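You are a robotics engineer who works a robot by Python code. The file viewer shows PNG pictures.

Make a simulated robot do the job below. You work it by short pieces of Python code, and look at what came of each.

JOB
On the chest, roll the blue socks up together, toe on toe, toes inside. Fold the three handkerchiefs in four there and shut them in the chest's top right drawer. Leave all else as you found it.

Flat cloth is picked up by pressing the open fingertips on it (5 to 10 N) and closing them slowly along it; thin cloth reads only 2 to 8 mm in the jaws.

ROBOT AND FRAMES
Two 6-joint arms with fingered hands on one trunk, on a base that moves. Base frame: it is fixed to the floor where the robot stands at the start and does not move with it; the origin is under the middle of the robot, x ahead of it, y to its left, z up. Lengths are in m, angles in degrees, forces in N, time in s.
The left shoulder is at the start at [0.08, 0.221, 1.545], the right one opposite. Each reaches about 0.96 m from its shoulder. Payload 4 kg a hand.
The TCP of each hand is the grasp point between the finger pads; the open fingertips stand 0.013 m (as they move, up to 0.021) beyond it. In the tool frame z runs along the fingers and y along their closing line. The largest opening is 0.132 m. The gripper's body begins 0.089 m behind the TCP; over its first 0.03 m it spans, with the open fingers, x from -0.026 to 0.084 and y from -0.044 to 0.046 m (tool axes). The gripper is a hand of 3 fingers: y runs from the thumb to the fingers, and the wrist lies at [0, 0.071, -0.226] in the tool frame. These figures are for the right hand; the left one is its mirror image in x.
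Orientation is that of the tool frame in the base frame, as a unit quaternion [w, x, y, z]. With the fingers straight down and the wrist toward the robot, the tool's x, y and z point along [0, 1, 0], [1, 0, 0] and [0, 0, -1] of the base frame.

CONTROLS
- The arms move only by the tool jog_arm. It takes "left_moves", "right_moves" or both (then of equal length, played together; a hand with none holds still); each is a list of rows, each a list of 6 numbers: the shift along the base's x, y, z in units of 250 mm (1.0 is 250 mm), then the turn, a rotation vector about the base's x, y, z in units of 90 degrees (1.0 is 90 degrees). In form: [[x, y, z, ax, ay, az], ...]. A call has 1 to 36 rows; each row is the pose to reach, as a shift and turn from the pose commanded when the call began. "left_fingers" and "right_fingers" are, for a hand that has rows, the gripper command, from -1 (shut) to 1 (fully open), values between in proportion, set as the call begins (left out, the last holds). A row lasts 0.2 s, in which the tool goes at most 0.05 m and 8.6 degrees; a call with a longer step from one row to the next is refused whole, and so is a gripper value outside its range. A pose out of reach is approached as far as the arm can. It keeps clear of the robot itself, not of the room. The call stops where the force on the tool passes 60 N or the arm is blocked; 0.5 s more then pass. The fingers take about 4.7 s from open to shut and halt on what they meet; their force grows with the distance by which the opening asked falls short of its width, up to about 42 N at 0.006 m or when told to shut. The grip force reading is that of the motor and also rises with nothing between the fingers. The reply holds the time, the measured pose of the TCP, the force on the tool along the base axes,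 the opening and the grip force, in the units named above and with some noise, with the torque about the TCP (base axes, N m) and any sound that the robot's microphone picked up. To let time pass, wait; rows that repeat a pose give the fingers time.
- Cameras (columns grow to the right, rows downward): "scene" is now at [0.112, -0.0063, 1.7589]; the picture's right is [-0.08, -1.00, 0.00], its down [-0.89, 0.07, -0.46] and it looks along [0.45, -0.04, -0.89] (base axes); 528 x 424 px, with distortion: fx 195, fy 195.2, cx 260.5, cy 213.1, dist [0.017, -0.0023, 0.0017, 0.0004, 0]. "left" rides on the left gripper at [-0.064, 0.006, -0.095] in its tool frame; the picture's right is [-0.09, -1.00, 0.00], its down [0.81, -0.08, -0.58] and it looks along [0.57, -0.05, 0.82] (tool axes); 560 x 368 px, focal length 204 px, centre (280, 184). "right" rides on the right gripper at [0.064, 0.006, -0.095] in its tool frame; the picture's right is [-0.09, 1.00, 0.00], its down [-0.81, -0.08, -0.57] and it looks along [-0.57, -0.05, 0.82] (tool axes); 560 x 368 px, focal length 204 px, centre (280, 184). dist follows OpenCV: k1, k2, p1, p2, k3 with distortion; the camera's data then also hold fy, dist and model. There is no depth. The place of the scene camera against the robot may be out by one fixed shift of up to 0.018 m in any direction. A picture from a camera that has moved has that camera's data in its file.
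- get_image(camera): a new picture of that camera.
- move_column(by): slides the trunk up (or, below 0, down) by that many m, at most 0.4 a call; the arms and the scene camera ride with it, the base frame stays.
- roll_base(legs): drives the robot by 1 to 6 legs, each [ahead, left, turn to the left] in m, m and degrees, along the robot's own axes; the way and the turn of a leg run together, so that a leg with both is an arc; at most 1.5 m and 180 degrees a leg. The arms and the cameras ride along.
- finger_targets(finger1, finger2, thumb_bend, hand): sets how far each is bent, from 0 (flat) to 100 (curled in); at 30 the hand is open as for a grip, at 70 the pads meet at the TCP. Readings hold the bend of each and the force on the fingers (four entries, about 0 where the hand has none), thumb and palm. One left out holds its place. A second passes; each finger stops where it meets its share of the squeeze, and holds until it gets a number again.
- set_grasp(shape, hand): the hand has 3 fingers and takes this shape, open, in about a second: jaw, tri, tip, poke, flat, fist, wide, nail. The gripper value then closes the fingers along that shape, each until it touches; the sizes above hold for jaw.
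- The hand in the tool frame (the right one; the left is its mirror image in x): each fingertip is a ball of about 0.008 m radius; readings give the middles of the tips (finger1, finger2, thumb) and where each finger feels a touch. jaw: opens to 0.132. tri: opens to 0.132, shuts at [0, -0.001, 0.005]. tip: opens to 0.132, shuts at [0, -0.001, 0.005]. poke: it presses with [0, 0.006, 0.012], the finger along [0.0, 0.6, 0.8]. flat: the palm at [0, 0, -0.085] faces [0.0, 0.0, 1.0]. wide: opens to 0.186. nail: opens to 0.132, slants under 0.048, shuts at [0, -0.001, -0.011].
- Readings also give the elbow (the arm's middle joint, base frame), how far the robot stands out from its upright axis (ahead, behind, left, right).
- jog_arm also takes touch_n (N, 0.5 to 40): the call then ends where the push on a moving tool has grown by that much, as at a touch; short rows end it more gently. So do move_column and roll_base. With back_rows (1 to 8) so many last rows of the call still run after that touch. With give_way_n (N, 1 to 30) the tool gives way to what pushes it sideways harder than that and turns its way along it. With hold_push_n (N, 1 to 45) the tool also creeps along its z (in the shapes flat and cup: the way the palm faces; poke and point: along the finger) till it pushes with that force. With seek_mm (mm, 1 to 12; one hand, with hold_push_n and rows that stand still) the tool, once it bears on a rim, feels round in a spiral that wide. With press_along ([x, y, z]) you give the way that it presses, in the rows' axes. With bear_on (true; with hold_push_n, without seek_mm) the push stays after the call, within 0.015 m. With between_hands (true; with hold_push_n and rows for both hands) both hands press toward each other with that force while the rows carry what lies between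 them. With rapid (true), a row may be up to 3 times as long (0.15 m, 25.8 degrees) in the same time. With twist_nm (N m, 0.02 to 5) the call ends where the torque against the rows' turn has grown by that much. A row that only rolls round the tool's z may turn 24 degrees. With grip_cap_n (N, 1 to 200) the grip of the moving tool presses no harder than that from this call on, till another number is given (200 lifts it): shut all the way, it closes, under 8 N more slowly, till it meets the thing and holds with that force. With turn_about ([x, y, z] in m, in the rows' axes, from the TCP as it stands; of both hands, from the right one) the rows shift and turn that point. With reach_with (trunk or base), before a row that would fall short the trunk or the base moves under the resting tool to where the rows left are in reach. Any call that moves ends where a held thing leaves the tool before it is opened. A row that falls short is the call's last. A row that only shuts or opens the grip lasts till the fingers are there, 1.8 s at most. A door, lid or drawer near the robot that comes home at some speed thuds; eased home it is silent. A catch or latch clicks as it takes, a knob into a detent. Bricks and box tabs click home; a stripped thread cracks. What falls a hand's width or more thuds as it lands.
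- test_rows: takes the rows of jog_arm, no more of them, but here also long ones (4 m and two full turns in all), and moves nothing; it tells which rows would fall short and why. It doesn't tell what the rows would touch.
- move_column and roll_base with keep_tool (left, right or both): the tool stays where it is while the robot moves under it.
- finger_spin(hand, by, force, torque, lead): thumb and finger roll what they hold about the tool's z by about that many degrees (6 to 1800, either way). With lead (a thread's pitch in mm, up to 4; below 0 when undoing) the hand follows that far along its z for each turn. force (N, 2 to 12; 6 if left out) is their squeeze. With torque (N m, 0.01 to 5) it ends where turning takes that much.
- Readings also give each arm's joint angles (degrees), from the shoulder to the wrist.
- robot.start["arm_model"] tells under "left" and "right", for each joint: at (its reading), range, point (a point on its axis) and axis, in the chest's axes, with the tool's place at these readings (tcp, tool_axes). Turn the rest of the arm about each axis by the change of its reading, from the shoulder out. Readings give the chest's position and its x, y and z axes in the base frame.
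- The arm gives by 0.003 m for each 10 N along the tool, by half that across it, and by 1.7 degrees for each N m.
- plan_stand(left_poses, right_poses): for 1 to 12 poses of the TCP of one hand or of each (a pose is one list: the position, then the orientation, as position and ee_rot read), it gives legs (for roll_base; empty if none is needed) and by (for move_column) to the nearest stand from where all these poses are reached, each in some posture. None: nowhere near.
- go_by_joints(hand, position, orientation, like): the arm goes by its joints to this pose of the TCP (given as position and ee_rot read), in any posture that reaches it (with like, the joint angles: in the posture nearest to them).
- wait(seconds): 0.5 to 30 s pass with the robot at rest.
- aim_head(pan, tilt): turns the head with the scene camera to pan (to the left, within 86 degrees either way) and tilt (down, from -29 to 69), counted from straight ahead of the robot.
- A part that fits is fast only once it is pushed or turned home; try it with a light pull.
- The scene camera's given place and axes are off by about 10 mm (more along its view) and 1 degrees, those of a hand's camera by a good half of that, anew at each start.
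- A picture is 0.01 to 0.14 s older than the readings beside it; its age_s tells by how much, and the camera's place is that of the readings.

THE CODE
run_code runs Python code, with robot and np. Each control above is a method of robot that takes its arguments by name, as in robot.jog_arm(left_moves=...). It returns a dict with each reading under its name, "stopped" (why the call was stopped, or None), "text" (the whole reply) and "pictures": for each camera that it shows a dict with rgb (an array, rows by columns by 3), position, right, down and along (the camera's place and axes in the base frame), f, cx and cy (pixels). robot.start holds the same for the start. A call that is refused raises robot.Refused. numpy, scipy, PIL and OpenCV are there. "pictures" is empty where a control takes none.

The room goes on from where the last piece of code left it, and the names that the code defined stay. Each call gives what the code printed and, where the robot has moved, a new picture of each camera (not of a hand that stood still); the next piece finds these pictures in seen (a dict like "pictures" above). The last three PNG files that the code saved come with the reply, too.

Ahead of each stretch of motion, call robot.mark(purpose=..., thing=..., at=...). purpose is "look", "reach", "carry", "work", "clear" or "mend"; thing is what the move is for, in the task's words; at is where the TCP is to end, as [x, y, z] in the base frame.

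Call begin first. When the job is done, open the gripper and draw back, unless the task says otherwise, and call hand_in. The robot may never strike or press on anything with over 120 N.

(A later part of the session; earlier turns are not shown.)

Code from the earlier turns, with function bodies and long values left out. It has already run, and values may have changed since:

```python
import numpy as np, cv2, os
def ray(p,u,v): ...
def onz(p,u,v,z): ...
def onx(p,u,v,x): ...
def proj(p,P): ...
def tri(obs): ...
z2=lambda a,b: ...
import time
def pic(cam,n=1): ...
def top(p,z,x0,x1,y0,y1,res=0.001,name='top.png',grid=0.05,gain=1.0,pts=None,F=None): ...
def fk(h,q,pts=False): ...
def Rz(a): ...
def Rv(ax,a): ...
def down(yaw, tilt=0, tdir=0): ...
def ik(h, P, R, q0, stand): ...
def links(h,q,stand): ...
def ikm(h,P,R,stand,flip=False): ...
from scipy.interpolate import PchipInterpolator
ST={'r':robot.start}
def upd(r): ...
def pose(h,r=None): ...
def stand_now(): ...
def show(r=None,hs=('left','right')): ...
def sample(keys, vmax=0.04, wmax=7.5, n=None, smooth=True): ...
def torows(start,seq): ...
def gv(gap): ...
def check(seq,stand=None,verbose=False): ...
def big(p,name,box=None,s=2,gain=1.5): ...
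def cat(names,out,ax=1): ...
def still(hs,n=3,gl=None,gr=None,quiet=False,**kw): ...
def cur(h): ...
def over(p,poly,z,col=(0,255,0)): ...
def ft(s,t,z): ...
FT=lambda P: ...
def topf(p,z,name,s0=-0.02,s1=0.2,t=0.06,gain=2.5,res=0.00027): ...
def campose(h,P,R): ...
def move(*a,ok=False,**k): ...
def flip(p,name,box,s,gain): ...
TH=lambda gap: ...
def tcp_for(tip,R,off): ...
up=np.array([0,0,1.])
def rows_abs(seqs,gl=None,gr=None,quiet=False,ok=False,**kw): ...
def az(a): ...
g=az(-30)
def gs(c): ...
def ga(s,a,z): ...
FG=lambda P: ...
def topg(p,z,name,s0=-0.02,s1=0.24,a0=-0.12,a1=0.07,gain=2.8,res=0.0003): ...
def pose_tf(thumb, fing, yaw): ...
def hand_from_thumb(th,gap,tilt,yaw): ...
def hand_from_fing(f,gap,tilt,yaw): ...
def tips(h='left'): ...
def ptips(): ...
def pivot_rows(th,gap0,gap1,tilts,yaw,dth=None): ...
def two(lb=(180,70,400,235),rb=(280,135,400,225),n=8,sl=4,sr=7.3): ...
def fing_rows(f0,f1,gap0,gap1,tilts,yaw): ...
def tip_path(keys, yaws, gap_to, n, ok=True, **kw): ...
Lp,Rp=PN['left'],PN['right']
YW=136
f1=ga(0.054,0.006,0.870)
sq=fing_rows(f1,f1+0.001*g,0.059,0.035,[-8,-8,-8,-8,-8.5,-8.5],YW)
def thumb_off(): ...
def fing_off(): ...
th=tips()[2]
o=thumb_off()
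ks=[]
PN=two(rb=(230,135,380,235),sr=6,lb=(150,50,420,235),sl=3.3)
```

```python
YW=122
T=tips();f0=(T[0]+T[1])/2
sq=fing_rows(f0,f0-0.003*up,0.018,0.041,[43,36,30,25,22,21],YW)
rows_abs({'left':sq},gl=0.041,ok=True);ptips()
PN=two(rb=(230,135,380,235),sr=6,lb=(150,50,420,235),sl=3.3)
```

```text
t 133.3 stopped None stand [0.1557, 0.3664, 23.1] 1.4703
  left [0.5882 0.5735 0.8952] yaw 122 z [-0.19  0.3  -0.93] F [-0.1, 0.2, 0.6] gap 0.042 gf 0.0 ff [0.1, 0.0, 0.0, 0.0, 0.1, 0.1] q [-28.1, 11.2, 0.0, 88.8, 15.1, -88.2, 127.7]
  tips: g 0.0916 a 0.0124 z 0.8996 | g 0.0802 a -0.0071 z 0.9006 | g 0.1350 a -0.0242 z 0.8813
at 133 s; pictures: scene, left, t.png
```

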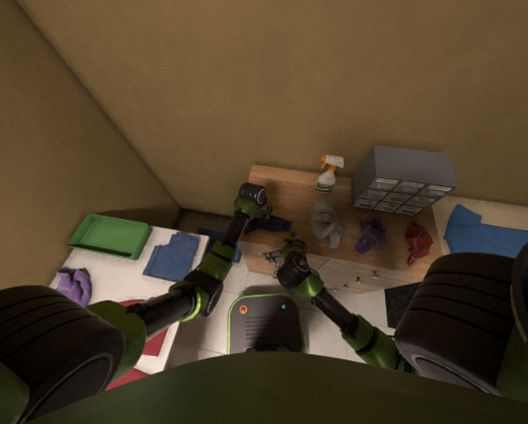

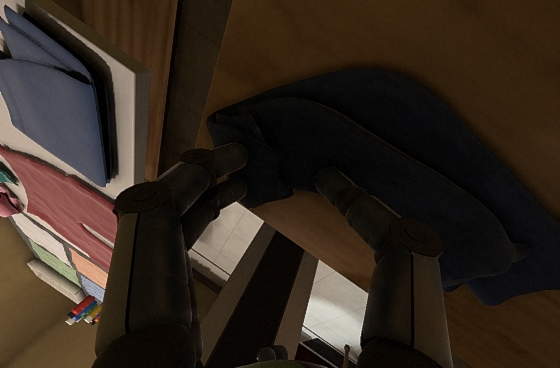

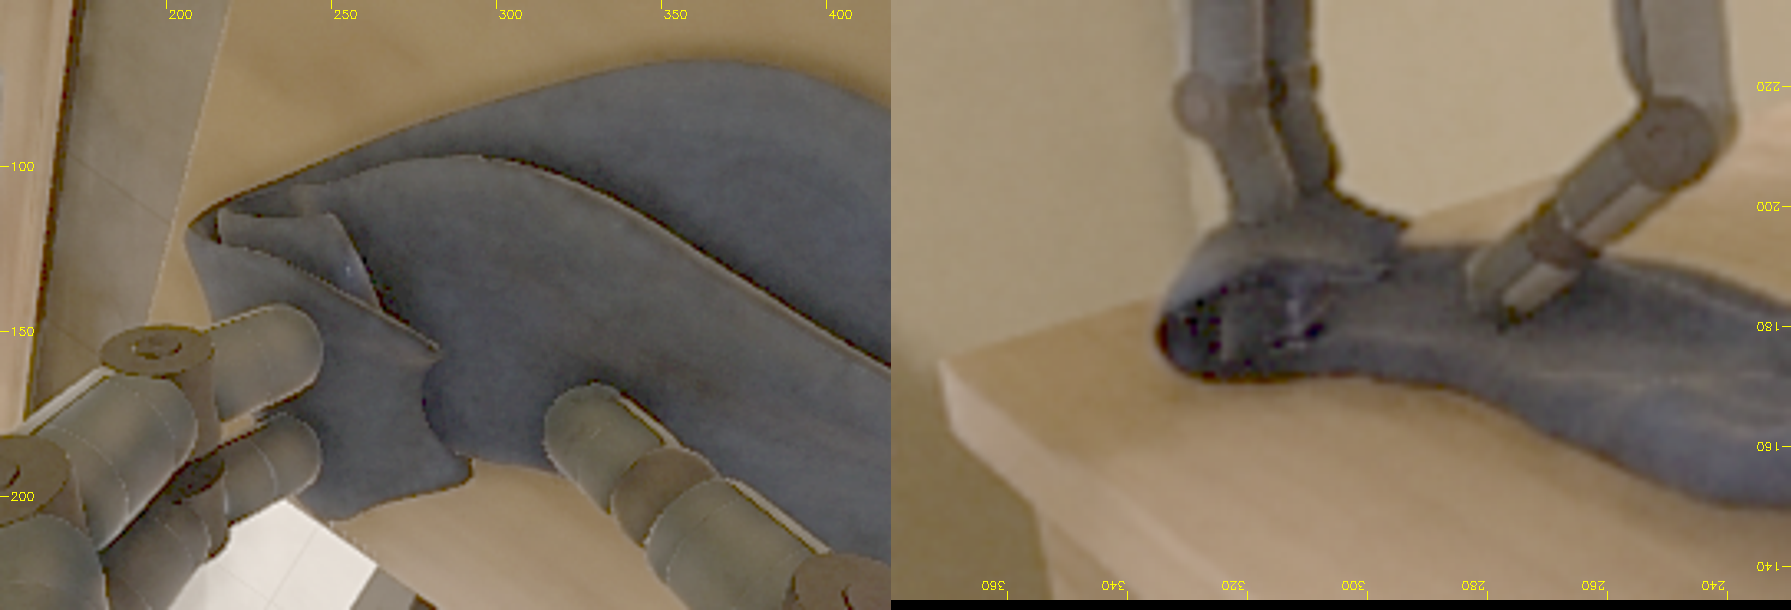

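```python
Lp,Rp=PN['left'],PN['right']
for nm,a,b in(('far ear',(283,156),(293,197)),('near ear',(292,190),(296,188.5)),('notch',(277,170),(297,192))):
    X,e=tri([(Lp,*a),(Rp,*b)]);print(nm,gs(X),np.round(e,4))
for z in(0.865,0.87,0.875): print('nose far',gs(onz(Lp,206,119,z)),'| near',gs(onz(Rp,335,178,z)),'| inner front',gs(onz(Lp,250,114,z+0.005)))
topg(Lp,0.864,'u.png',s0=0.0,s1=0.3,a0=-0.17);
```

```text
far ear g 0.1158 a -0.0007 z 0.8858 [0.0025 0.0025]
near ear g 0.1111 a -0.0252 z 0.8825 [0.0024 0.0024]
notch g 0.1085 a -0.0095 z 0.8826 [0.0041 0.0041]
nose far g 0.0544 a 0.0336 z 0.8650 | near g 0.0586 a -0.0164 z 0.8650 | inner front g 0.0938 a 0.0261 z 0.8700
nose far g 0.0590 a 0.0335 z 0.8700 | near g 0.0610 a -0.0277 z 0.8700 | inner front g 0.0969 a 0.0263 z 0.8750
nose far g 0.0636 a 0.0334 z 0.8750 | near g 0.0634 a -0.0390 z 0.8750 | inner front g 0.0999 a 0.0266 z 0.8800
at 133 s; pictures: u.png
```

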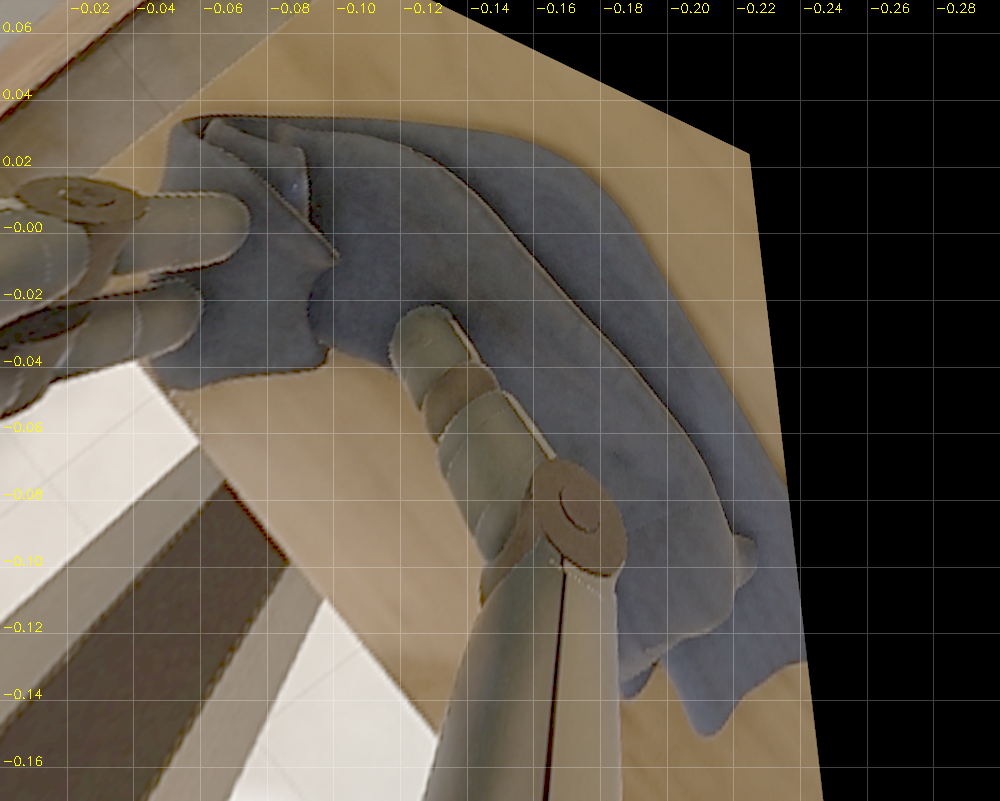

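```python
robot.mark(purpose='reach',thing='fold of the sock roll',at=list(ga(0.065,0.002,0.884)))
T=tips();f0=(T[0]+T[1])/2
fp=[(f0,13,123),(f0,5,125),(ga(0.083,0.003,0.900),-2,129),(ga(0.079,0.003,0.900),-7,135),(ga(0.073,0.003,0.899),-9,141),(ga(0.064,0.003,0.898),-7,146),(ga(0.056,0.003,0.895),-5,149),(ga(0.049,0.003,0.889),-8,150),(ga(0.046,0.003,0.882),-14,150),(ga(0.046,0.003,0.876),-21,150),(ga(0.048,0.003,0.8715),-28,150),(ga(0.049,0.003,0.8712),-29,150)]
sq=[hand_from_fing(f,max(0.02,0.042-0.0056*(k+1)),tl,yw) for k,(f,tl,yw) in enumerate(fp)]
sq=[hand_from_fing(f0,0.042,13,123),hand_from_fing(f0,0.042,5,125),hand_from_fing(f0,0.042,-2,128)]
rows_abs({'left':sq},ok=True)
sq=[hand_from_fing(f,max(0.02,0.042-0.0056*(k+1)),tl,yw) for k,(f,tl,yw) in enumerate([(ga(0.084,0.003,0.900),-5,132)]+fp[3:])]
rows_abs({'left':sq},gl=0.02,ok=True);ptips()
PN=two(rb=(250,135,400,235),sr=6,lb=(150,50,420,235),sl=3.3)
```

```text
t 134.6 stopped None stand [0.1557, 0.3664, 23.1] 1.4703
  left [0.5902 0.5756 0.906 ] yaw 128 z [ 0.02 -0.02 -1.  ] F [-0.3, 0.0, -0.8] gap 0.042 gf 0.0 ff [0.0, 0.0, 0.1, 0.0, 0.0, 0.0] q [-17.9, 3.0, 0.0, 98.6, 34.9, -78.1, 122.8]
t 137.2 stopped None stand [0.1557, 0.3664, 23.1] 1.4704
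  left [0.5514 0.6113 0.8859] yaw 150 z [ 0.42 -0.24 -0.87] F [-1.3, -0.1, 2.8] gap 0.0199 gf 0.0 ff [0.0, 0.0, 0.0, 0.1, 0.0, 0.0] q [-2.9, -15.4, 0.0, 103.5, 64.7, -52.2, 104.4]
  tips: g 0.0478 a 0.0154 z 0.8733 | g 0.0502 a -0.0082 z 0.8737 | g 0.0784 a 0.0034 z 0.8913
at 137 s; pictures: scene, left, t.png
```

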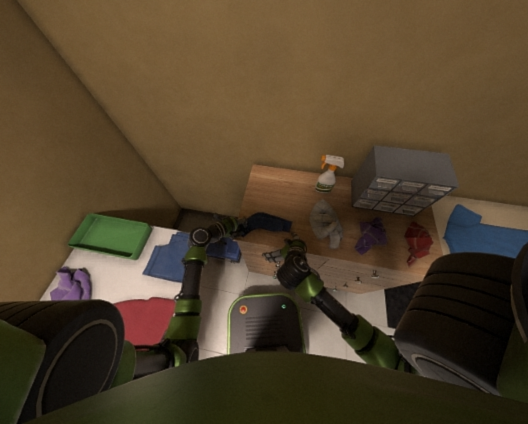

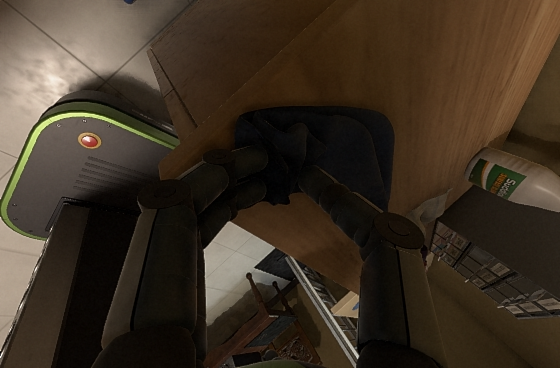

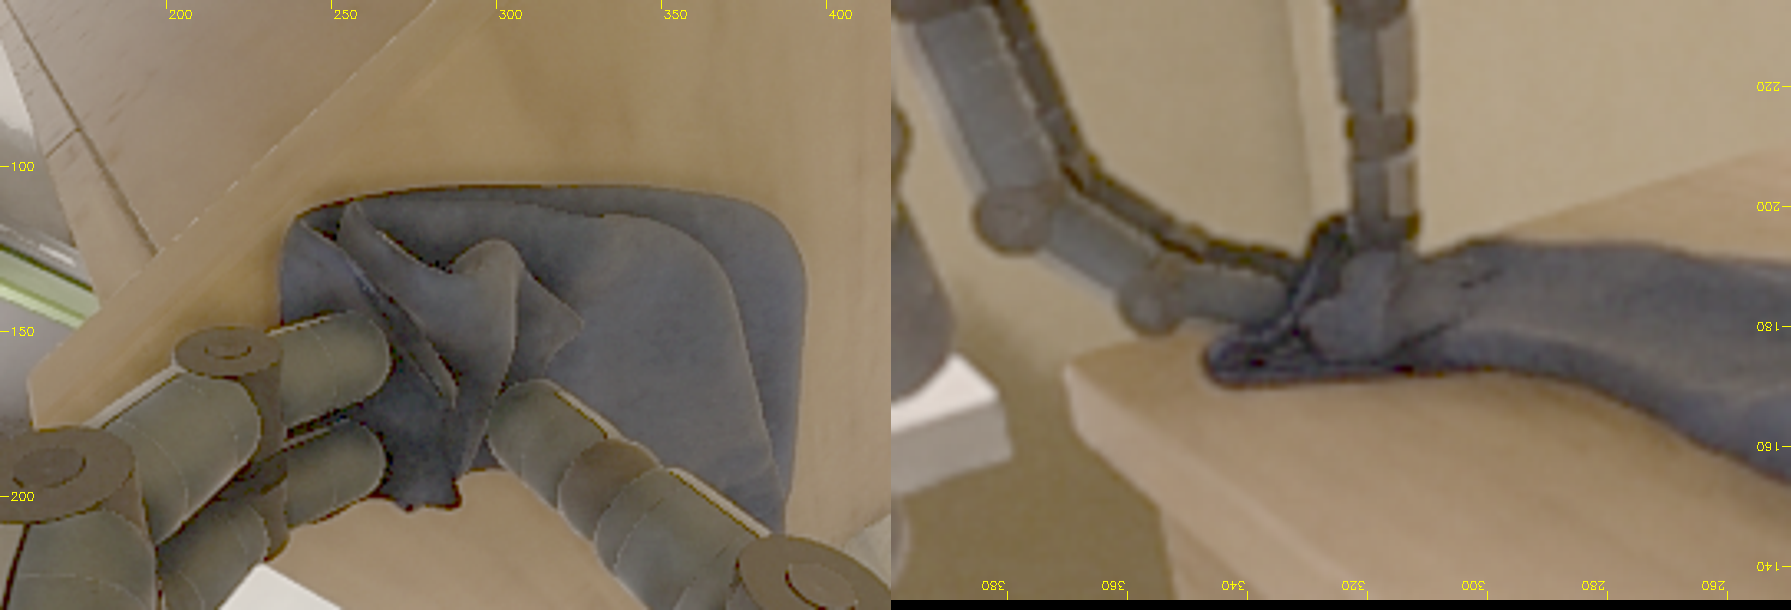

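```python
robot.mark(purpose='mend',thing='first fold of the sock roll',at=list(ga(0.115,0.0,0.915)))
gp=0.02
ks=[hand_from_fing(ga(0.056,0.003,0.879),gp,-27,150),hand_from_fing(ga(0.08,0.003,0.884),gp,-21,150),hand_from_fing(ga(0.104,0.002,0.885),gp,-16,150)]
move(ks,None,vmax=0.01,ok=True);ptips()
PN=two(rb=(250,135,400,235),sr=6,lb=(150,50,420,235),sl=3.3);os.rename('t.png','s.png')
move([hand_from_fing(ga(0.107,0.002,0.900),gp,-13,150),hand_from_fing(ga(0.107,0.002,0.918),gp,-10,150)],None,vmax=0.01,ok=True);ptips()
PN=two(rb=(250,135,400,235),sr=6,lb=(150,50,420,235),sl=3.3)
```

```text
t 139.3 stopped None stand [0.1557, 0.3664, 23.1] 1.4703
  left [0.6019 0.5809 0.894 ] yaw 150 z [ 0.24 -0.14 -0.96] F [-0.6, -0.2, -0.8] gap 0.0193 gf 0.2 ff [0.0, 0.1, 0.1, 0.0, 0.0, 0.1] q [-15.6, -5.1, 0.0, 101.1, 39.0, -53.3, 130.9]
  tips: g 0.1032 a 0.0141 z 0.8837 | g 0.1044 a -0.0099 z 0.8830 | g 0.1381 a 0.0022 z 0.8954
t 140.5 stopped None stand [0.1557, 0.3664, 23.1] 1.4703
  left [0.6053 0.5793 0.9251] yaw 150 z [ 0.15 -0.09 -0.98] F [-0.2, -0.1, -1.0] gap 0.0193 gf 0.1 ff [0.0, 0.1, 0.0, 0.0, 0.1, 0.0] q [-17.9, -1.7, 0.0, 104.8, 29.9, -62.2, 140.6]
  tips: g 0.1060 a 0.0144 z 0.9166 | g 0.1071 a -0.0096 z 0.9158 | g 0.1419 a 0.0025 z 0.9246
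at 141 s; pictures: scene, left, s.png, t.png
```

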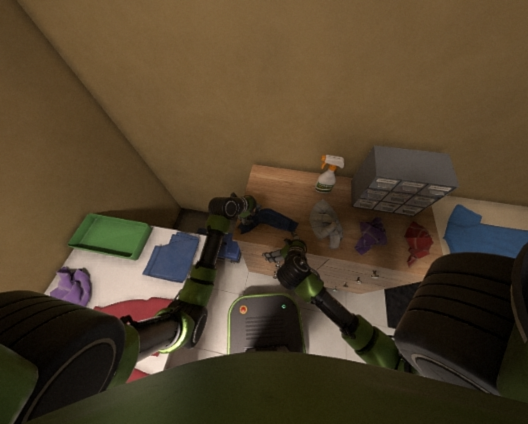

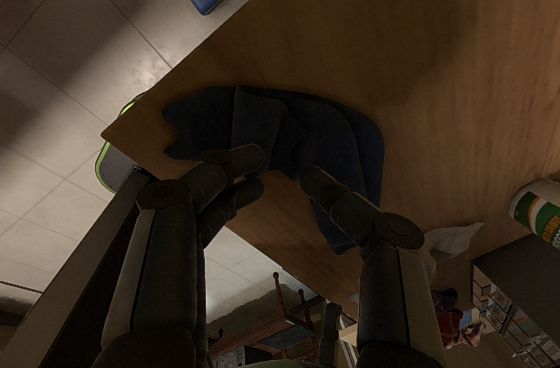

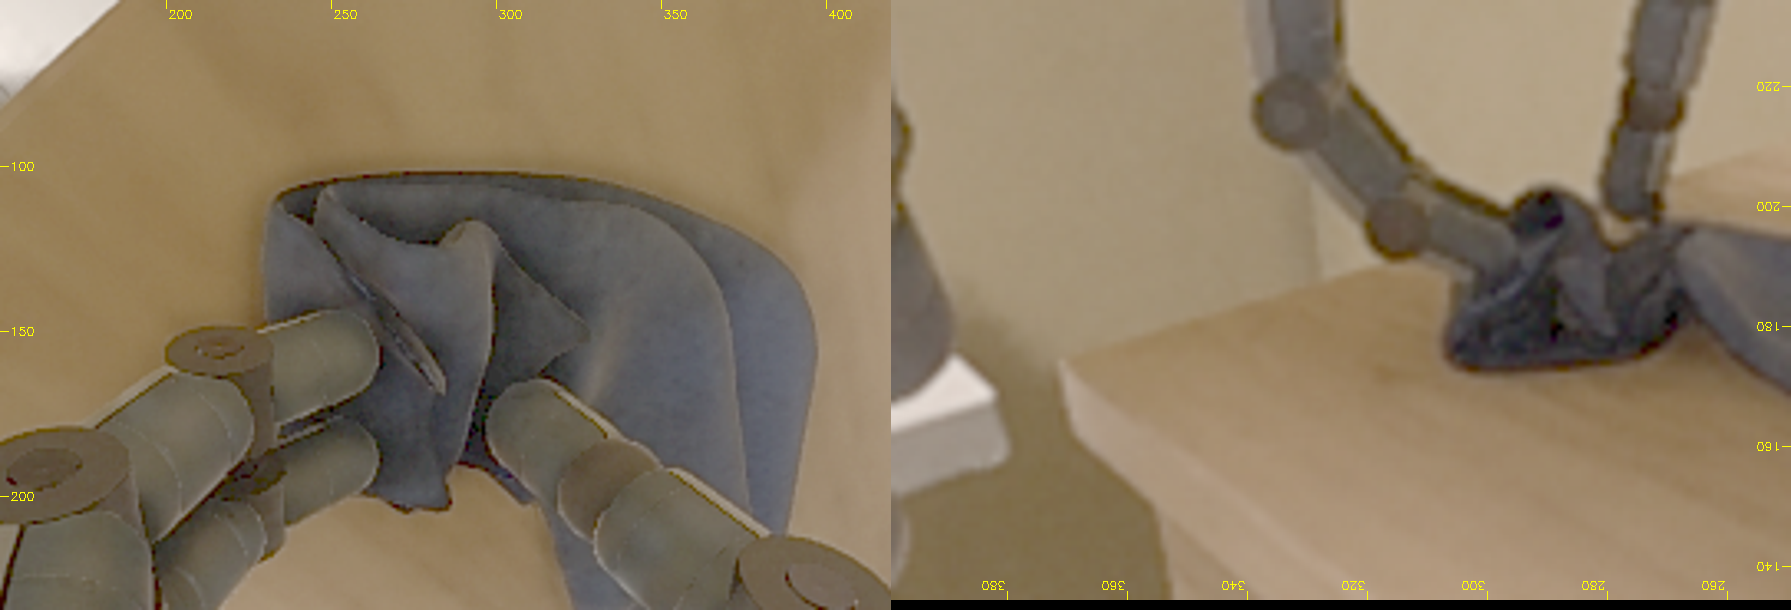

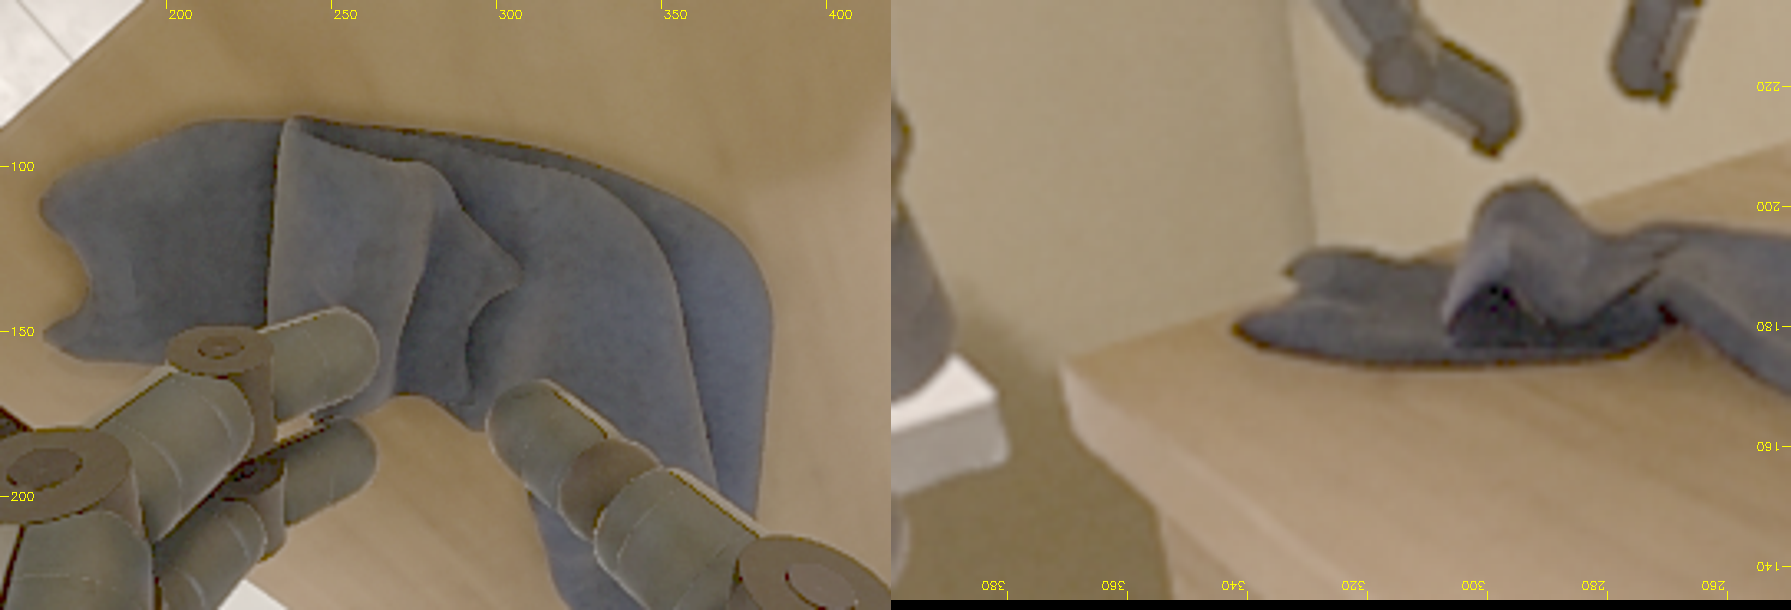

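```python
import shutil,importlib
print(os.cpu_count())
print([ (c,shutil.which(c)) for c in('gcc','cc','g++','clang','tcc')],[ (m,importlib.util.find_spec(m) is not None) for m in('numba','matplotlib')])
topg(PN['left'],0.862,'a.png',s0=0.0,s1=0.3,a0=-0.17)
top(pic('scene',8),0.861,0.45,0.75,0.3,0.68,res=0.0005,name='b.png',gain=2.2);cat(['a.png','b.png'],'t.png')
flip(pic('right',10),'u.png',(130,110,390,230),5,2.8)
```

```text
2
[('gcc', None), ('cc', None), ('g++', None), ('clang', None), ('tcc', None)] [('numba', False), ('matplotlib', False)]
at 141 s; pictures: t.png, u.png
```

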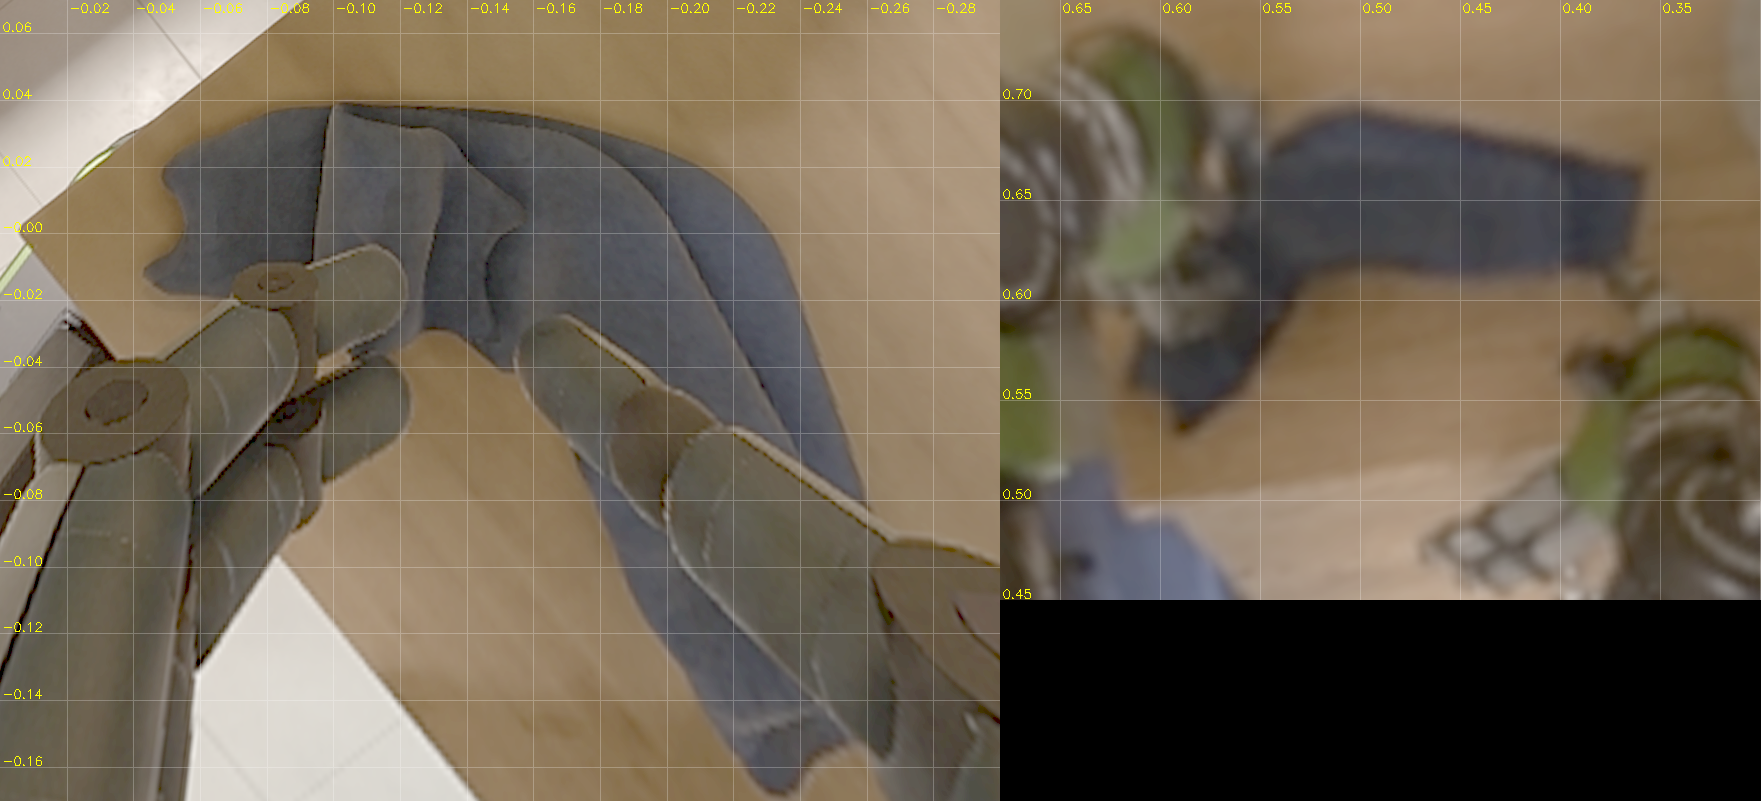

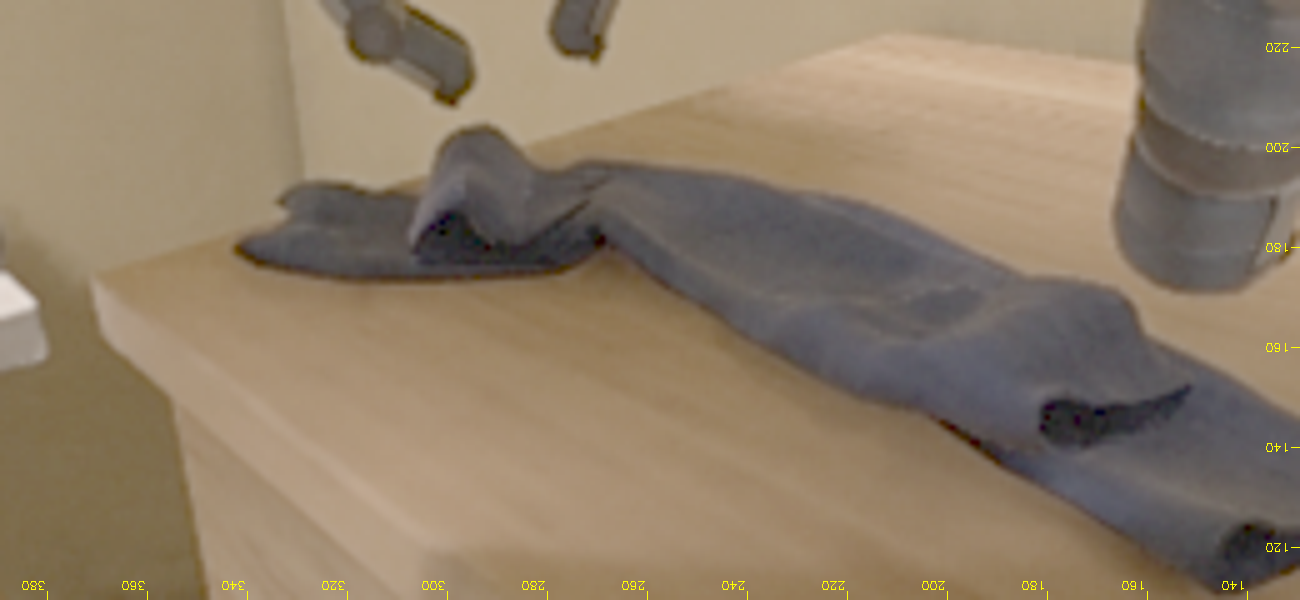

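```python
src='''
import numpy as np, cv2
class Sim:
    def __init__(s,Lgb=0.015,mu=0.9,mut=0.6,muf=1.0,th=0.004,N=20,L=0.322,off=0.0,fr=0.0,edge=-1):
        s.N=N;s.h=L/N;s.th=th;s.mu=mu;s.mut=mut;s.muf=muf;s.edge=edge
        u=np.arange(N+1)*s.h
        s.x=np.r_[np.c_[u,np.full(N+1,th/2)],np.c_[u+off,np.full(N+1,th*1.5)]]
        s.v=np.zeros_like(s.x);n=N+1
        w=np.ones(n);w[0]=0.25;w[1]=0.65;w[-1]=0.5;s.m=np.r_[w,w]*s.h;s.mi=np.r_[np.maximum(w,.8),np.maximum(w,.8)]*s.h
        s.a=np.r_[np.arange(N),n+np.arange(N)];s.b=s.a+1
        s.e0=np.r_[np.arange(N-1),N+np.arange(N-1)];s.e1=s.e0+1
        kb=np.ones(N-1);kb[0]=0.65;s.kb=np.r_[kb,kb]*9.81*Lgb**3/s.h
        s.rest=np.zeros(2*N-2);s.fr=fr
        s.k=9000.;s.kc=2500.;s.dt=4e-4
        I=np.arange(2*n)[:,None];s.ok=~((I==s.a[None])|(I==s.b[None]))
        s.T=np.zeros((2*n,2*N));s.Tt=np.zeros(2*n)
        f=np.array([0,.25,.5,.75]);W=np.zeros((2*N*4,2*n))
        for j in range(2*N):
            for k in range(4): W[j*4+k,s.a[j]]=1-f[k];W[j*4+k,s.b[j]]=f[k]
        s.W=W;s.Tf=None;s.caps=None;s.frames=[];s.it=0
        s.D=np.zeros((2*N,2*n));s.D[np.arange(2*N),s.a]=-1;s.D[np.arange(2*N),s.b]=1
    def turn(s):
        d=s.D@s.x;p,q=d[s.e0],d[s.e1];return np.arctan2(p[:,0]*q[:,1]-p[:,1]*q[:,0],(p*q).sum(1))
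    def step(s,caps):
        x,v,dt=s.x,s.v,s.dt
        d=s.D@x;l=np.hypot(d[:,0],d[:,1]);t=d/l[:,None];nn=np.c_[-t[:,1],t[:,0]];dv=s.D@v
        fe=t*(s.k*(l-s.h)+3*(dv*t).sum(1))[:,None]
        p,q=t[s.e0],t[s.e1];ang=np.arctan2(p[:,0]*q[:,1]-p[:,1]*q[:,0],(p*q).sum(1))
        om=(dv*nn).sum(1)/l
        if s.fr>0: s.rest=np.clip(s.rest,ang-s.fr,ang+s.fr)
        M=s.kb*(ang-s.rest+0.01*(om[s.e1]-om[s.e0]))
        Me=np.zeros(len(l));Me[s.e1]+=M;Me[s.e0]-=M
        fe+=nn*(Me/l)[:,None]
        F=-s.D.T@fe;F[:,1]-=9.81*s.m;F-=v*(s.mi*6)[:,None]
        if s.it%25==0:
            r=x[:,None]-x[s.a][None];u=np.clip((r*t[None]).sum(2),0,l[None]);dd=np.linalg.norm(r-u[...,None]*t[None],axis=2)
            near=(dd<s.th+0.006)&s.ok;s.T*=near;s.pi,s.pj=np.nonzero(near)
        s.it+=1
        i,j=s.pi,s.pj;a,b=s.a[j],s.b[j]
        r=x[i]-x[a];u=np.clip((r*t[j]).sum(1)/l[j],0,1);r=r-d[j]*u[:,None];dd=np.hypot(r[:,0],r[:,1])+1e-9
        pen=s.th-dd;n=r/dd[:,None];tt=np.c_[-n[:,1],n[:,0]];vr=v[i]-v[a]*(1-u)[:,None]-v[b]*u[:,None]
        fn=np.where(pen>0,np.maximum(s.kc*pen*(1+pen*600)-1.5*(vr*n).sum(1),0),0)
        vt=(vr*tt).sum(1);T=np.clip(s.T[i,j]-s.kc*0.6*vt*dt,-s.mu*fn,s.mu*fn);s.T[i,j]=T
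        f=n*fn[:,None]+tt*np.clip(T-vt,-s.mu*fn,s.mu*fn)[:,None];K=len(x)
        for c in(0,1): F[:,c]+=np.bincount(i,f[:,c],K)-np.bincount(a,f[:,c]*(1-u),K)-np.bincount(b,f[:,c]*u,K)
        pen=np.where((x[:,0]>s.edge)&(x[:,1]>-0.003),s.th/2-x[:,1],0);fn=np.where(pen>0,np.maximum(2*s.kc*pen*(1+pen*600)-4*v[:,1],0),0)
        s.Tt=np.clip(s.Tt-s.kc*v[:,0]*dt,-s.mut*fn,s.mut*fn);F[:,1]+=fn;F[:,0]+=np.clip(s.Tt-2*v[:,0],-s.mut*fn,s.mut*fn)
        if caps is not None:
            P=s.W@x;V=s.W@v;A,B=caps[:,0],caps[:,1];old=s.caps if (s.caps is not None and len(s.caps)==len(caps)) else caps
            if s.Tf is None or s.Tf.shape[1]!=len(caps): s.Tf=np.zeros((len(P),len(caps)))
            e=B-A;r=P[:,None]-A[None];u=np.clip((r*e[None]).sum(2)/(e*e).sum(1)[None],0,1);r=r-u[...,None]*e[None]
            dd=np.hypot(r[...,0],r[...,1]);pen=0.009+s.th/2-dd;act=pen>0;s.Tf*=act
            i,j=np.nonzero(act)
            if len(i):
                n=r[i,j]/dd[i,j][:,None];tt=np.c_[-n[:,1],n[:,0]];vc=(caps-old)/dt;uu=u[i,j][:,None]
                vr=V[i]-vc[j,0]*(1-uu)-vc[j,1]*uu;fn=np.maximum(0.5*s.kc*pen[i,j]-0.5*(vr*n).sum(1),0);vt=(vr*tt).sum(1)
                T=np.clip(s.Tf[i,j]-0.4*s.kc*vt*dt,-s.muf*fn,s.muf*fn);s.Tf[i,j]=T
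                F+=s.W[i].T@(n*fn[:,None]+tt*T[:,None])
        s.caps=caps
        s.v+=F/s.mi[:,None]*dt;s.x+=s.v*dt
    @staticmethod
    def hand(th,fi):
        th=np.array(th,float);fi=np.array(fi,float);y=fi-th;sp=np.hypot(*y);y/=sp;up=np.array([y[1],-y[0]]);gap=(sp-0.0165)*1000
        dr=lambda a,sg: up*np.cos(np.radians(a))+sg*y*np.sin(np.radians(a))
        a=38-0.45*gap;b=55-0.25*gap;k=fi+0.02*dr(b,1)
        return np.array([[th,th+0.047*dr(a,-1)],[fi,k],[k,k+0.027*dr(b-22,1)]])
    def run(s,keys,snap=True):
        # keys: (thumb,finger,duration)
        for th,fi,T in keys:
            th=np.array(th,float);fi=np.array(fi,float)
            p=getattr(s,'p',(th,fi));n=int(T/s.dt)
            c0=s.hand(*p);c1=s.hand(th,fi)
            for k in range(n):
                if k%25==0:
                    f=lambda u:s.hand(p[0]+(th-p[0])*u,p[1]+(fi-p[1])*u);ca,cb=f(k/n),f(min(1,(k+25)/n));m=min(25,n-k)
                s.step(ca+(cb-ca)*((k%25+1)/m))
            s.p=(th,fi)
            if snap: s.frames.append((s.x.copy(),c1))
    def jump(s,th,fi): s.p=(np.array(th,float),np.array(fi,float));s.caps=None
    def total(s):
        a=np.degrees(s.turn());return a[:s.N-1].sum().round(),a[s.N-1:].sum().round()
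def sheet(frames,name,cols=6,W=0.15,H=0.085,sc=1900,x0=None):
    ims=[]
    for k,(x,c) in enumerate(frames):
        im=np.full((int(H*sc),int(W*sc),3),255,np.uint8);o=(x[:,0].min()-0.025) if x0 is None else x0
        f=lambda p:np.c_[(p[:,0]-o)*sc,(H-0.012-p[:,1])*sc].astype(np.int32)
        cv2.line(im,(0,int((H-0.012)*sc)),(im.shape[1],int((H-0.012)*sc)),(150,120,60),1)
        for g in np.arange(-0.1,0.4,0.02):
            u=int((g-o)*sc);cv2.putText(im,'%d'%round(g*100),(u-4,im.shape[0]-6),0,0.33,(0,0,0),1);cv2.line(im,(u,int((H-0.012)*sc)),(u,int((H-0.012)*sc)+4),(0,0,0),1)
        if c is not None:
            for cc in c: cv2.polylines(im,[f(cc)],False,(190,190,190),int(0.018*sc))
        n=len(x)//2
        cv2.polylines(im,[f(x[:n])],False,(0,0,220),3,cv2.LINE_AA);cv2.polylines(im,[f(x[n:])],False,(220,0,0),3,cv2.LINE_AA)
        cv2.putText(im,str(k),(3,12),0,0.45,(0,0,0),1);cv2.rectangle(im,(0,0),(im.shape[1]-1,im.shape[0]-1),(0,0,0),1);ims.append(im)
    while len(ims)%cols: ims.append(np.full_like(ims[0],255))
    cv2.imwrite(name,np.concatenate([np.concatenate(ims[i:i+cols],1) for i in range(0,len(ims),cols)],0)[:,:,::-1])
def folded(s,flap,H=0.02,off=0.0):
    # both strips folded once; flap = outer flap length from the nose
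    n=s.N+1
    for k,(r,o) in enumerate(((H/2,0.0),(H/2-s.th,off))):
        m0=flap-H/2+np.pi*H/2
        u=np.arange(n)*s.h+o;cz=s.th/2+H/2;P=[]
        for m in u:
            if m>=m0: P.append((m,cz-r))
            elif m>m0-np.pi*r: a=(m0-m)/r;P.append((m0-r*np.sin(a),cz-r*np.cos(a)))
            else: P.append((m0+(m0-np.pi*r-m),cz+r))
        P=np.array(P)
        for i in range(n-2,-1,-1): dd=P[i]-P[i+1];P[i]=P[i+1]+dd/np.linalg.norm(dd)*s.h
        s.x[k*n:(k+1)*n]=P
'''
open('strip2d.py','w').write(src)
import sys;sys.path.insert(0,'.')
import strip2d;importlib.reload(strip2d)
from strip2d import *
t0=time.time();fr=[]
for Lg in(0.012,0.015,0.018):
    for fl in(0.04,0.05,0.06,0.075):
        s=Sim(Lgb=Lg);folded(s,fl,H=0.022);s.run([((1,1),(0.9,1),0.8)]);fr.append((s.x.copy(),None));print(Lg,fl,s.total())
print(time.time()-t0);sheet(fr,'t.png',cols=4)
```

```text
0.012 0.04 (np.float64(182.0), np.float64(180.0))
0.012 0.05 (np.float64(180.0), np.float64(180.0))
0.012 0.06 (np.float64(180.0), np.float64(180.0))
0.012 0.075 (np.float64(180.0), np.float64(180.0))
0.015 0.04 (np.float64(188.0), np.float64(180.0))
0.015 0.05 (np.float64(29.0), np.float64(180.0))
0.015 0.06 (np.float64(180.0), np.float64(180.0))
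0.015 0.075 (np.float64(180.0), np.float64(180.0))
0.018 0.04 (np.float64(175.0), np.float64(188.0))
0.018 0.05 (np.float64(0.0), np.float64(180.0))
0.018 0.06 (np.float64(180.0), np.float64(180.0))
0.018 0.075 (np.float64(180.0), np.float64(180.0))
4.3335490226745605
at 141 s; pictures: t.png
```

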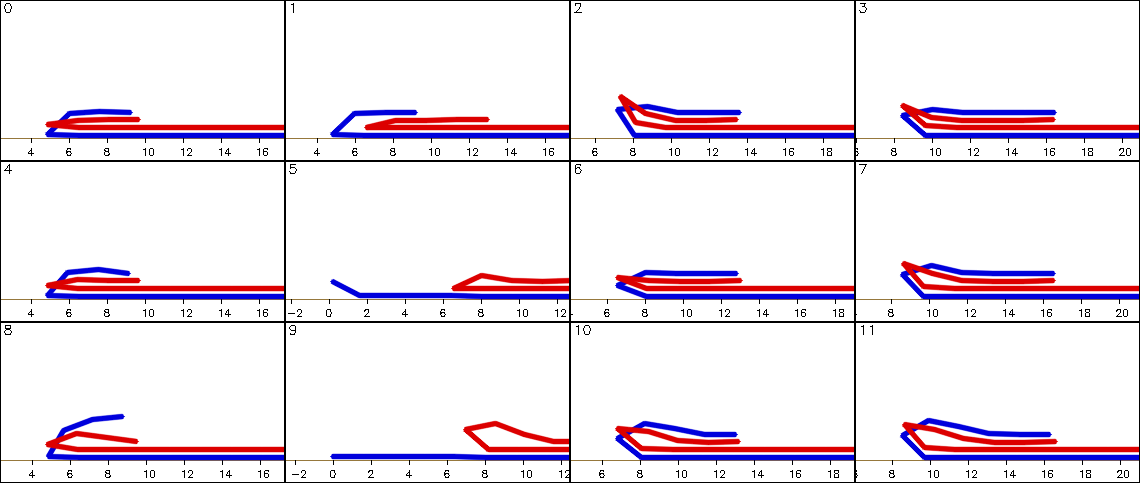

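```python
import copy
def drive(s,nodes,paths,T):
    n=int(T/s.dt);u=np.linspace(0,1,n)
    Ps=[PchipInterpolator(np.linspace(0,1,len(p)+1),np.array([s.x[i]]+list(p)))(u) for i,p in zip(nodes,paths)]
    for k in range(n):
        s.step(None)
        for i,P in zip(nodes,Ps):
            s.v[i]=(P[min(k+1,n-1)]-P[k])/s.dt;s.x[i]=P[k]
def mkfold(fl,**kw):
    s=Sim(**kw);n=s.N+1;X=2*fl+0.012-0.016
    p=[(0.022,0.02),(0.016+X*0.3,0.04),(0.016+X*0.6,0.035),(X,0.019)]
    q=[(0.023,0.025),(0.016+X*0.3+0.005,0.04),(0.016+X*0.6+0.003,0.031),(X+0.002,0.0135)]
    drive(s,[1,n+1],[p,q],1.2);return s
fr=[]
for Lg in(0.015,0.018):
    for fl in(0.045,0.055,0.07):
        s=mkfold(fl,Lgb=Lg);fr.append((s.x.copy(),None));s.run([((1,1),(0.9,1),1.2)]);fr.append((s.x.copy(),None));print(Lg,fl,s.total())
sheet(fr,'t.png',cols=6)
```

```text
0.015 0.045 (np.float64(0.0), np.float64(181.0))
0.015 0.055 (np.float64(0.0), np.float64(180.0))
0.015 0.07 (np.float64(181.0), np.float64(180.0))
0.018 0.045 (np.float64(0.0), np.float64(192.0))
0.018 0.055 (np.float64(0.0), np.float64(180.0))
0.018 0.07 (np.float64(188.0), np.float64(180.0))
at 141 s; pictures: t.png
```

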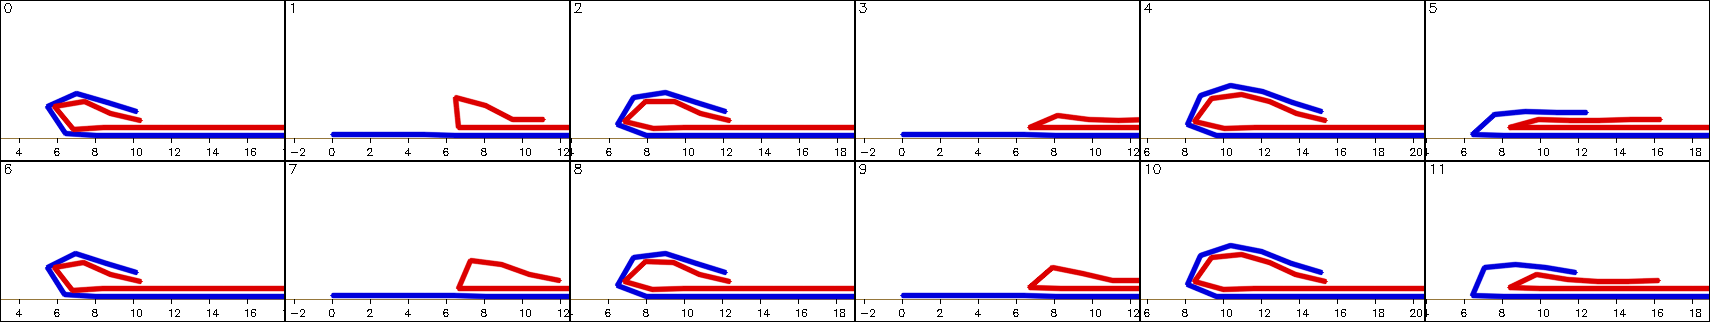

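```python
def tf(c,span,tilt):
    d=np.array([np.cos(np.radians(tilt)),-np.sin(np.radians(tilt))])*span/2
    return np.array(c)+d,np.array(c)-d
def meas(s):
    x=s.x;up_=x[x[:,1]>0.0085];nose=x[:,0].min()
    n=s.N+1;a=np.cumsum(np.r_[0,s.turn()[:s.N-1][::-1]])[::-1]
    o=x[:n];k=np.argmin(o[:,0]);part=o[:k+1]
    return nose,part[:,0].max(),x[:,1].max()
def flip(s,bite=0.02,land=0.0,plies=4,tilt1=45,lift=0.012,press=True,zc=None):
    nose,front,H=meas(s);w=front-nose
    ztop=s.x[(s.x[:,0]<nose+bite+0.012)][:,1].max()
    fi=np.array([nose-0.014,0.0112]);th=np.array([nose+bite,ztop+0.006])
    s.jump(th+[0,0.03],fi+[0,0.03]);s.run([(th,fi,0.5)])
    sp=0.018+plies*s.th*0.85;c=(th+fi)/2;t0=np.degrees(np.arctan2(fi[1]-th[1],th[0]-fi[0]))
    s.run([(*tf(c,sp,t0),0.6)])
    Hn=H+0.006
    piv=np.array([front+land,0.012]);r0=piv[0]-c[0];ze=0.020+np.sin(np.radians(tilt1))*sp/2
    for k,u in enumerate(np.linspace(0,1,7)[1:]):
        ang=np.pi*u;cc=np.array([piv[0]+0.008*u-r0*np.cos(ang),c[1]+(ze-c[1])*u+(r0*0.75+lift-0.012)*np.sin(ang)])
        s.run([(*tf(cc,sp,t0+(tilt1-t0)*min(1,u*1.15)),0.3)],snap=k%2==1)
    th,fi=s.p
    s.run([(th+[0.03,0.002],fi+[0.002,-0.003],0.7)])
    th,fi=s.p
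    s.run([(th+[0.005,0.04],fi+[0.005,0.04],0.6),(th+[0.005,0.05],fi+[0.005,0.05],0.6)],snap=False);s.frames.append((s.x.copy(),None))
fr=[]
s=mkfold(0.075,Lgb=0.017);s.run([((1,1),(0.9,1),1.0)]);s.frames=[(s.x.copy(),None)];base=copy.deepcopy(s);print(meas(s))
for land in(0.0,-0.015):
    s=copy.deepcopy(base);flip(s,land=land);print(s.total(),meas(s));fr+=s.frames
    s.frames=[(s.x.copy(),None)];flip(s,land=land,plies=6);print(s.total(),meas(s));fr+=s.frames
sheet(fr,'t.png',cols=8,W=0.14,H=0.09,sc=1600)
```

```text
(np.float64(0.0752580951949085), np.float64(0.1386394614358703), np.float64(0.02048919466464798))
(np.float64(180.0), np.float64(180.0)) (np.float64(0.07669933689511052), np.float64(0.1404151132192798), np.float64(0.019610143867518512))
(np.float64(180.0), np.float64(180.0)) (np.float64(0.07644145278598644), np.float64(0.14017911976332778), np.float64(0.01950643879714218))
(np.float64(180.0), np.float64(180.0)) (np.float64(0.07679866920550003), np.float64(0.14052033053992832), np.float64(0.019592932558679686))
(np.float64(180.0), np.float64(180.0)) (np.float64(0.07668836143451868), np.float64(0.14041804570679778), np.float64(0.019538062947554925))
at 141 s; pictures: t.png
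```

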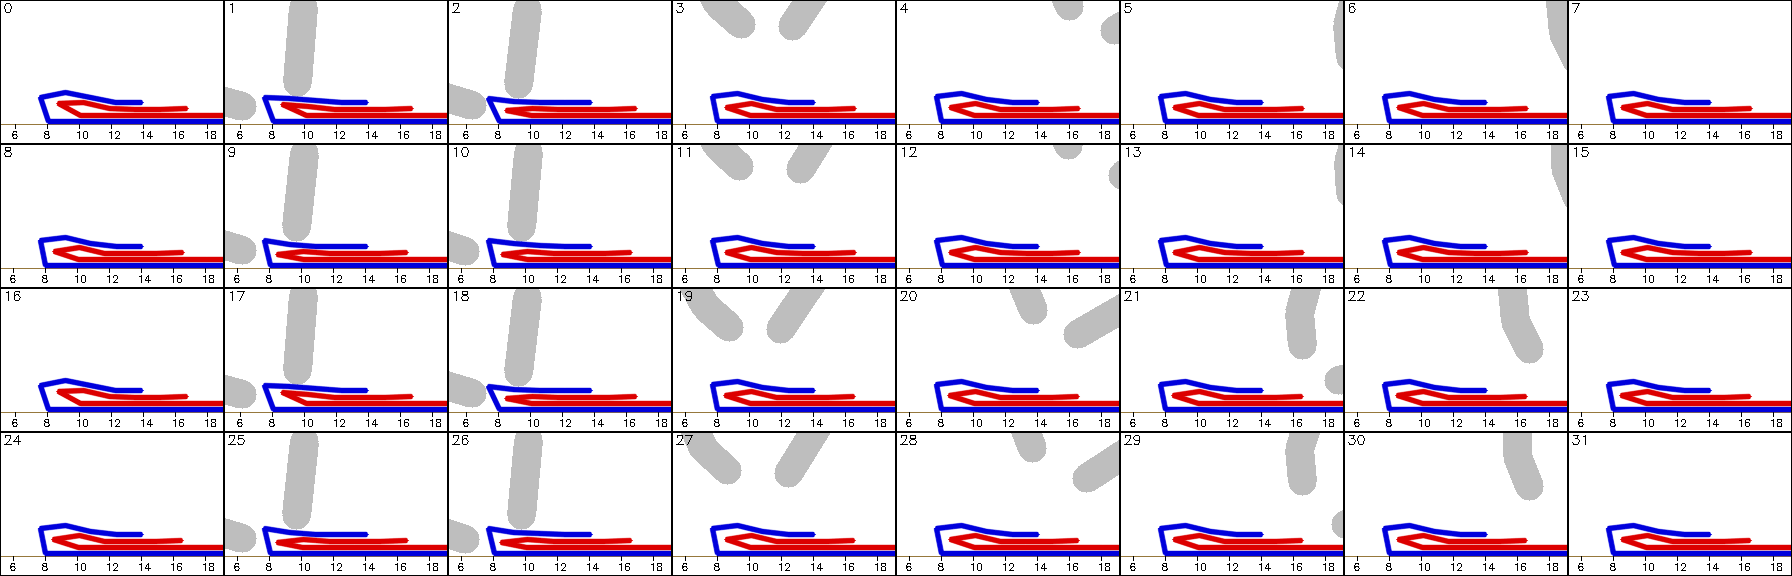

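```python
def fforce(s):
    P=s.W@s.x;caps=s.caps;A,B=caps[:,0],caps[:,1];e=B-A;r=P[:,None]-A[None];u=np.clip((r*e[None]).sum(2)/(e*e).sum(1)[None],0,1);r=r-u[...,None]*e[None]
    pen=np.maximum(0.009+s.th/2-np.hypot(r[...,0],r[...,1]),0)*0.5*s.kc;return pen[:,0].sum(),pen[:,1:].sum()
def close(s,F=8,wt=0.5,minsp=0.022):
    while True:
        th,fi=s.p;d=th-fi;sp=np.hypot(*d);d/=sp
        if min(fforce(s))>F or sp<minsp: break
        s.run([(th-d*0.0006*wt,fi+d*0.0006*(1-wt),0.02)],snap=False)
    s.frames.append((s.x.copy(),s.caps));return sp
def flip(s,bite=0.02,land=0.0,tilt1=45,lift=0.75,wt=0.3,dz=0.004,zt=0.022,out=0.03):
    nose,front,H=meas(s);w=front-nose
    ztop=s.x[(s.x[:,0]<nose+bite+0.012)][:,1].max()
    fi=np.array([nose-0.014,0.0112]);th=np.array([nose+bite,ztop+dz])
    s.jump(th+[0,0.03],fi+[0,0.03]);s.run([(th,fi,0.5)])
    sp=close(s,wt=wt);th,fi=s.p;c=(th+fi)/2;t0=np.degrees(np.arctan2(fi[1]-th[1],th[0]-fi[0]))
    piv=np.array([front+land,0.012]);r0=piv[0]-c[0];ze=zt+np.sin(np.radians(tilt1))*sp/2
    for k,u in enumerate(np.linspace(0,1,7)[1:]):
        ang=np.pi*u;cc=np.array([piv[0]+0.008*u-r0*np.cos(ang),c[1]+(ze-c[1])*u+(r0*lift)*np.sin(ang)])
        s.run([(*tf(cc,sp,t0+(tilt1-t0)*min(1,u*1.15)),0.3)],snap=k%2==1)
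    th,fi=s.p
    s.run([(th+[out,0.002],fi+[0.002,-0.003],0.7)])
    th,fi=s.p
    s.run([(th+[0.005,0.04],fi+[0.005,0.04],0.6),(th+[0.005,0.05],fi+[0.005,0.05],0.6)],snap=False);s.frames.append((s.x.copy(),None))
fr=[]
for land,bite in((0.0,0.025),(-0.012,0.03)):
    s=copy.deepcopy(base);flip(s,land=land,bite=bite);print(s.total(),np.round(meas(s),3));fr+=s.frames
    s.frames=[(s.x.copy(),None)];flip(s,land=land,bite=bite);print(s.total(),np.round(meas(s),3));fr+=s.frames
sheet(fr,'t.png',cols=8,W=0.14,H=0.09,sc=1600)
```

```text
(np.float64(180.0), np.float64(180.0)) [0.08  0.144 0.018]
(np.float64(180.0), np.float64(180.0)) [0.076 0.14  0.019]
(np.float64(180.0), np.float64(180.0)) [0.082 0.146 0.019]
(np.float64(180.0), np.float64(180.0)) [0.08  0.144 0.019]
at 141 s; pictures: t.png
```

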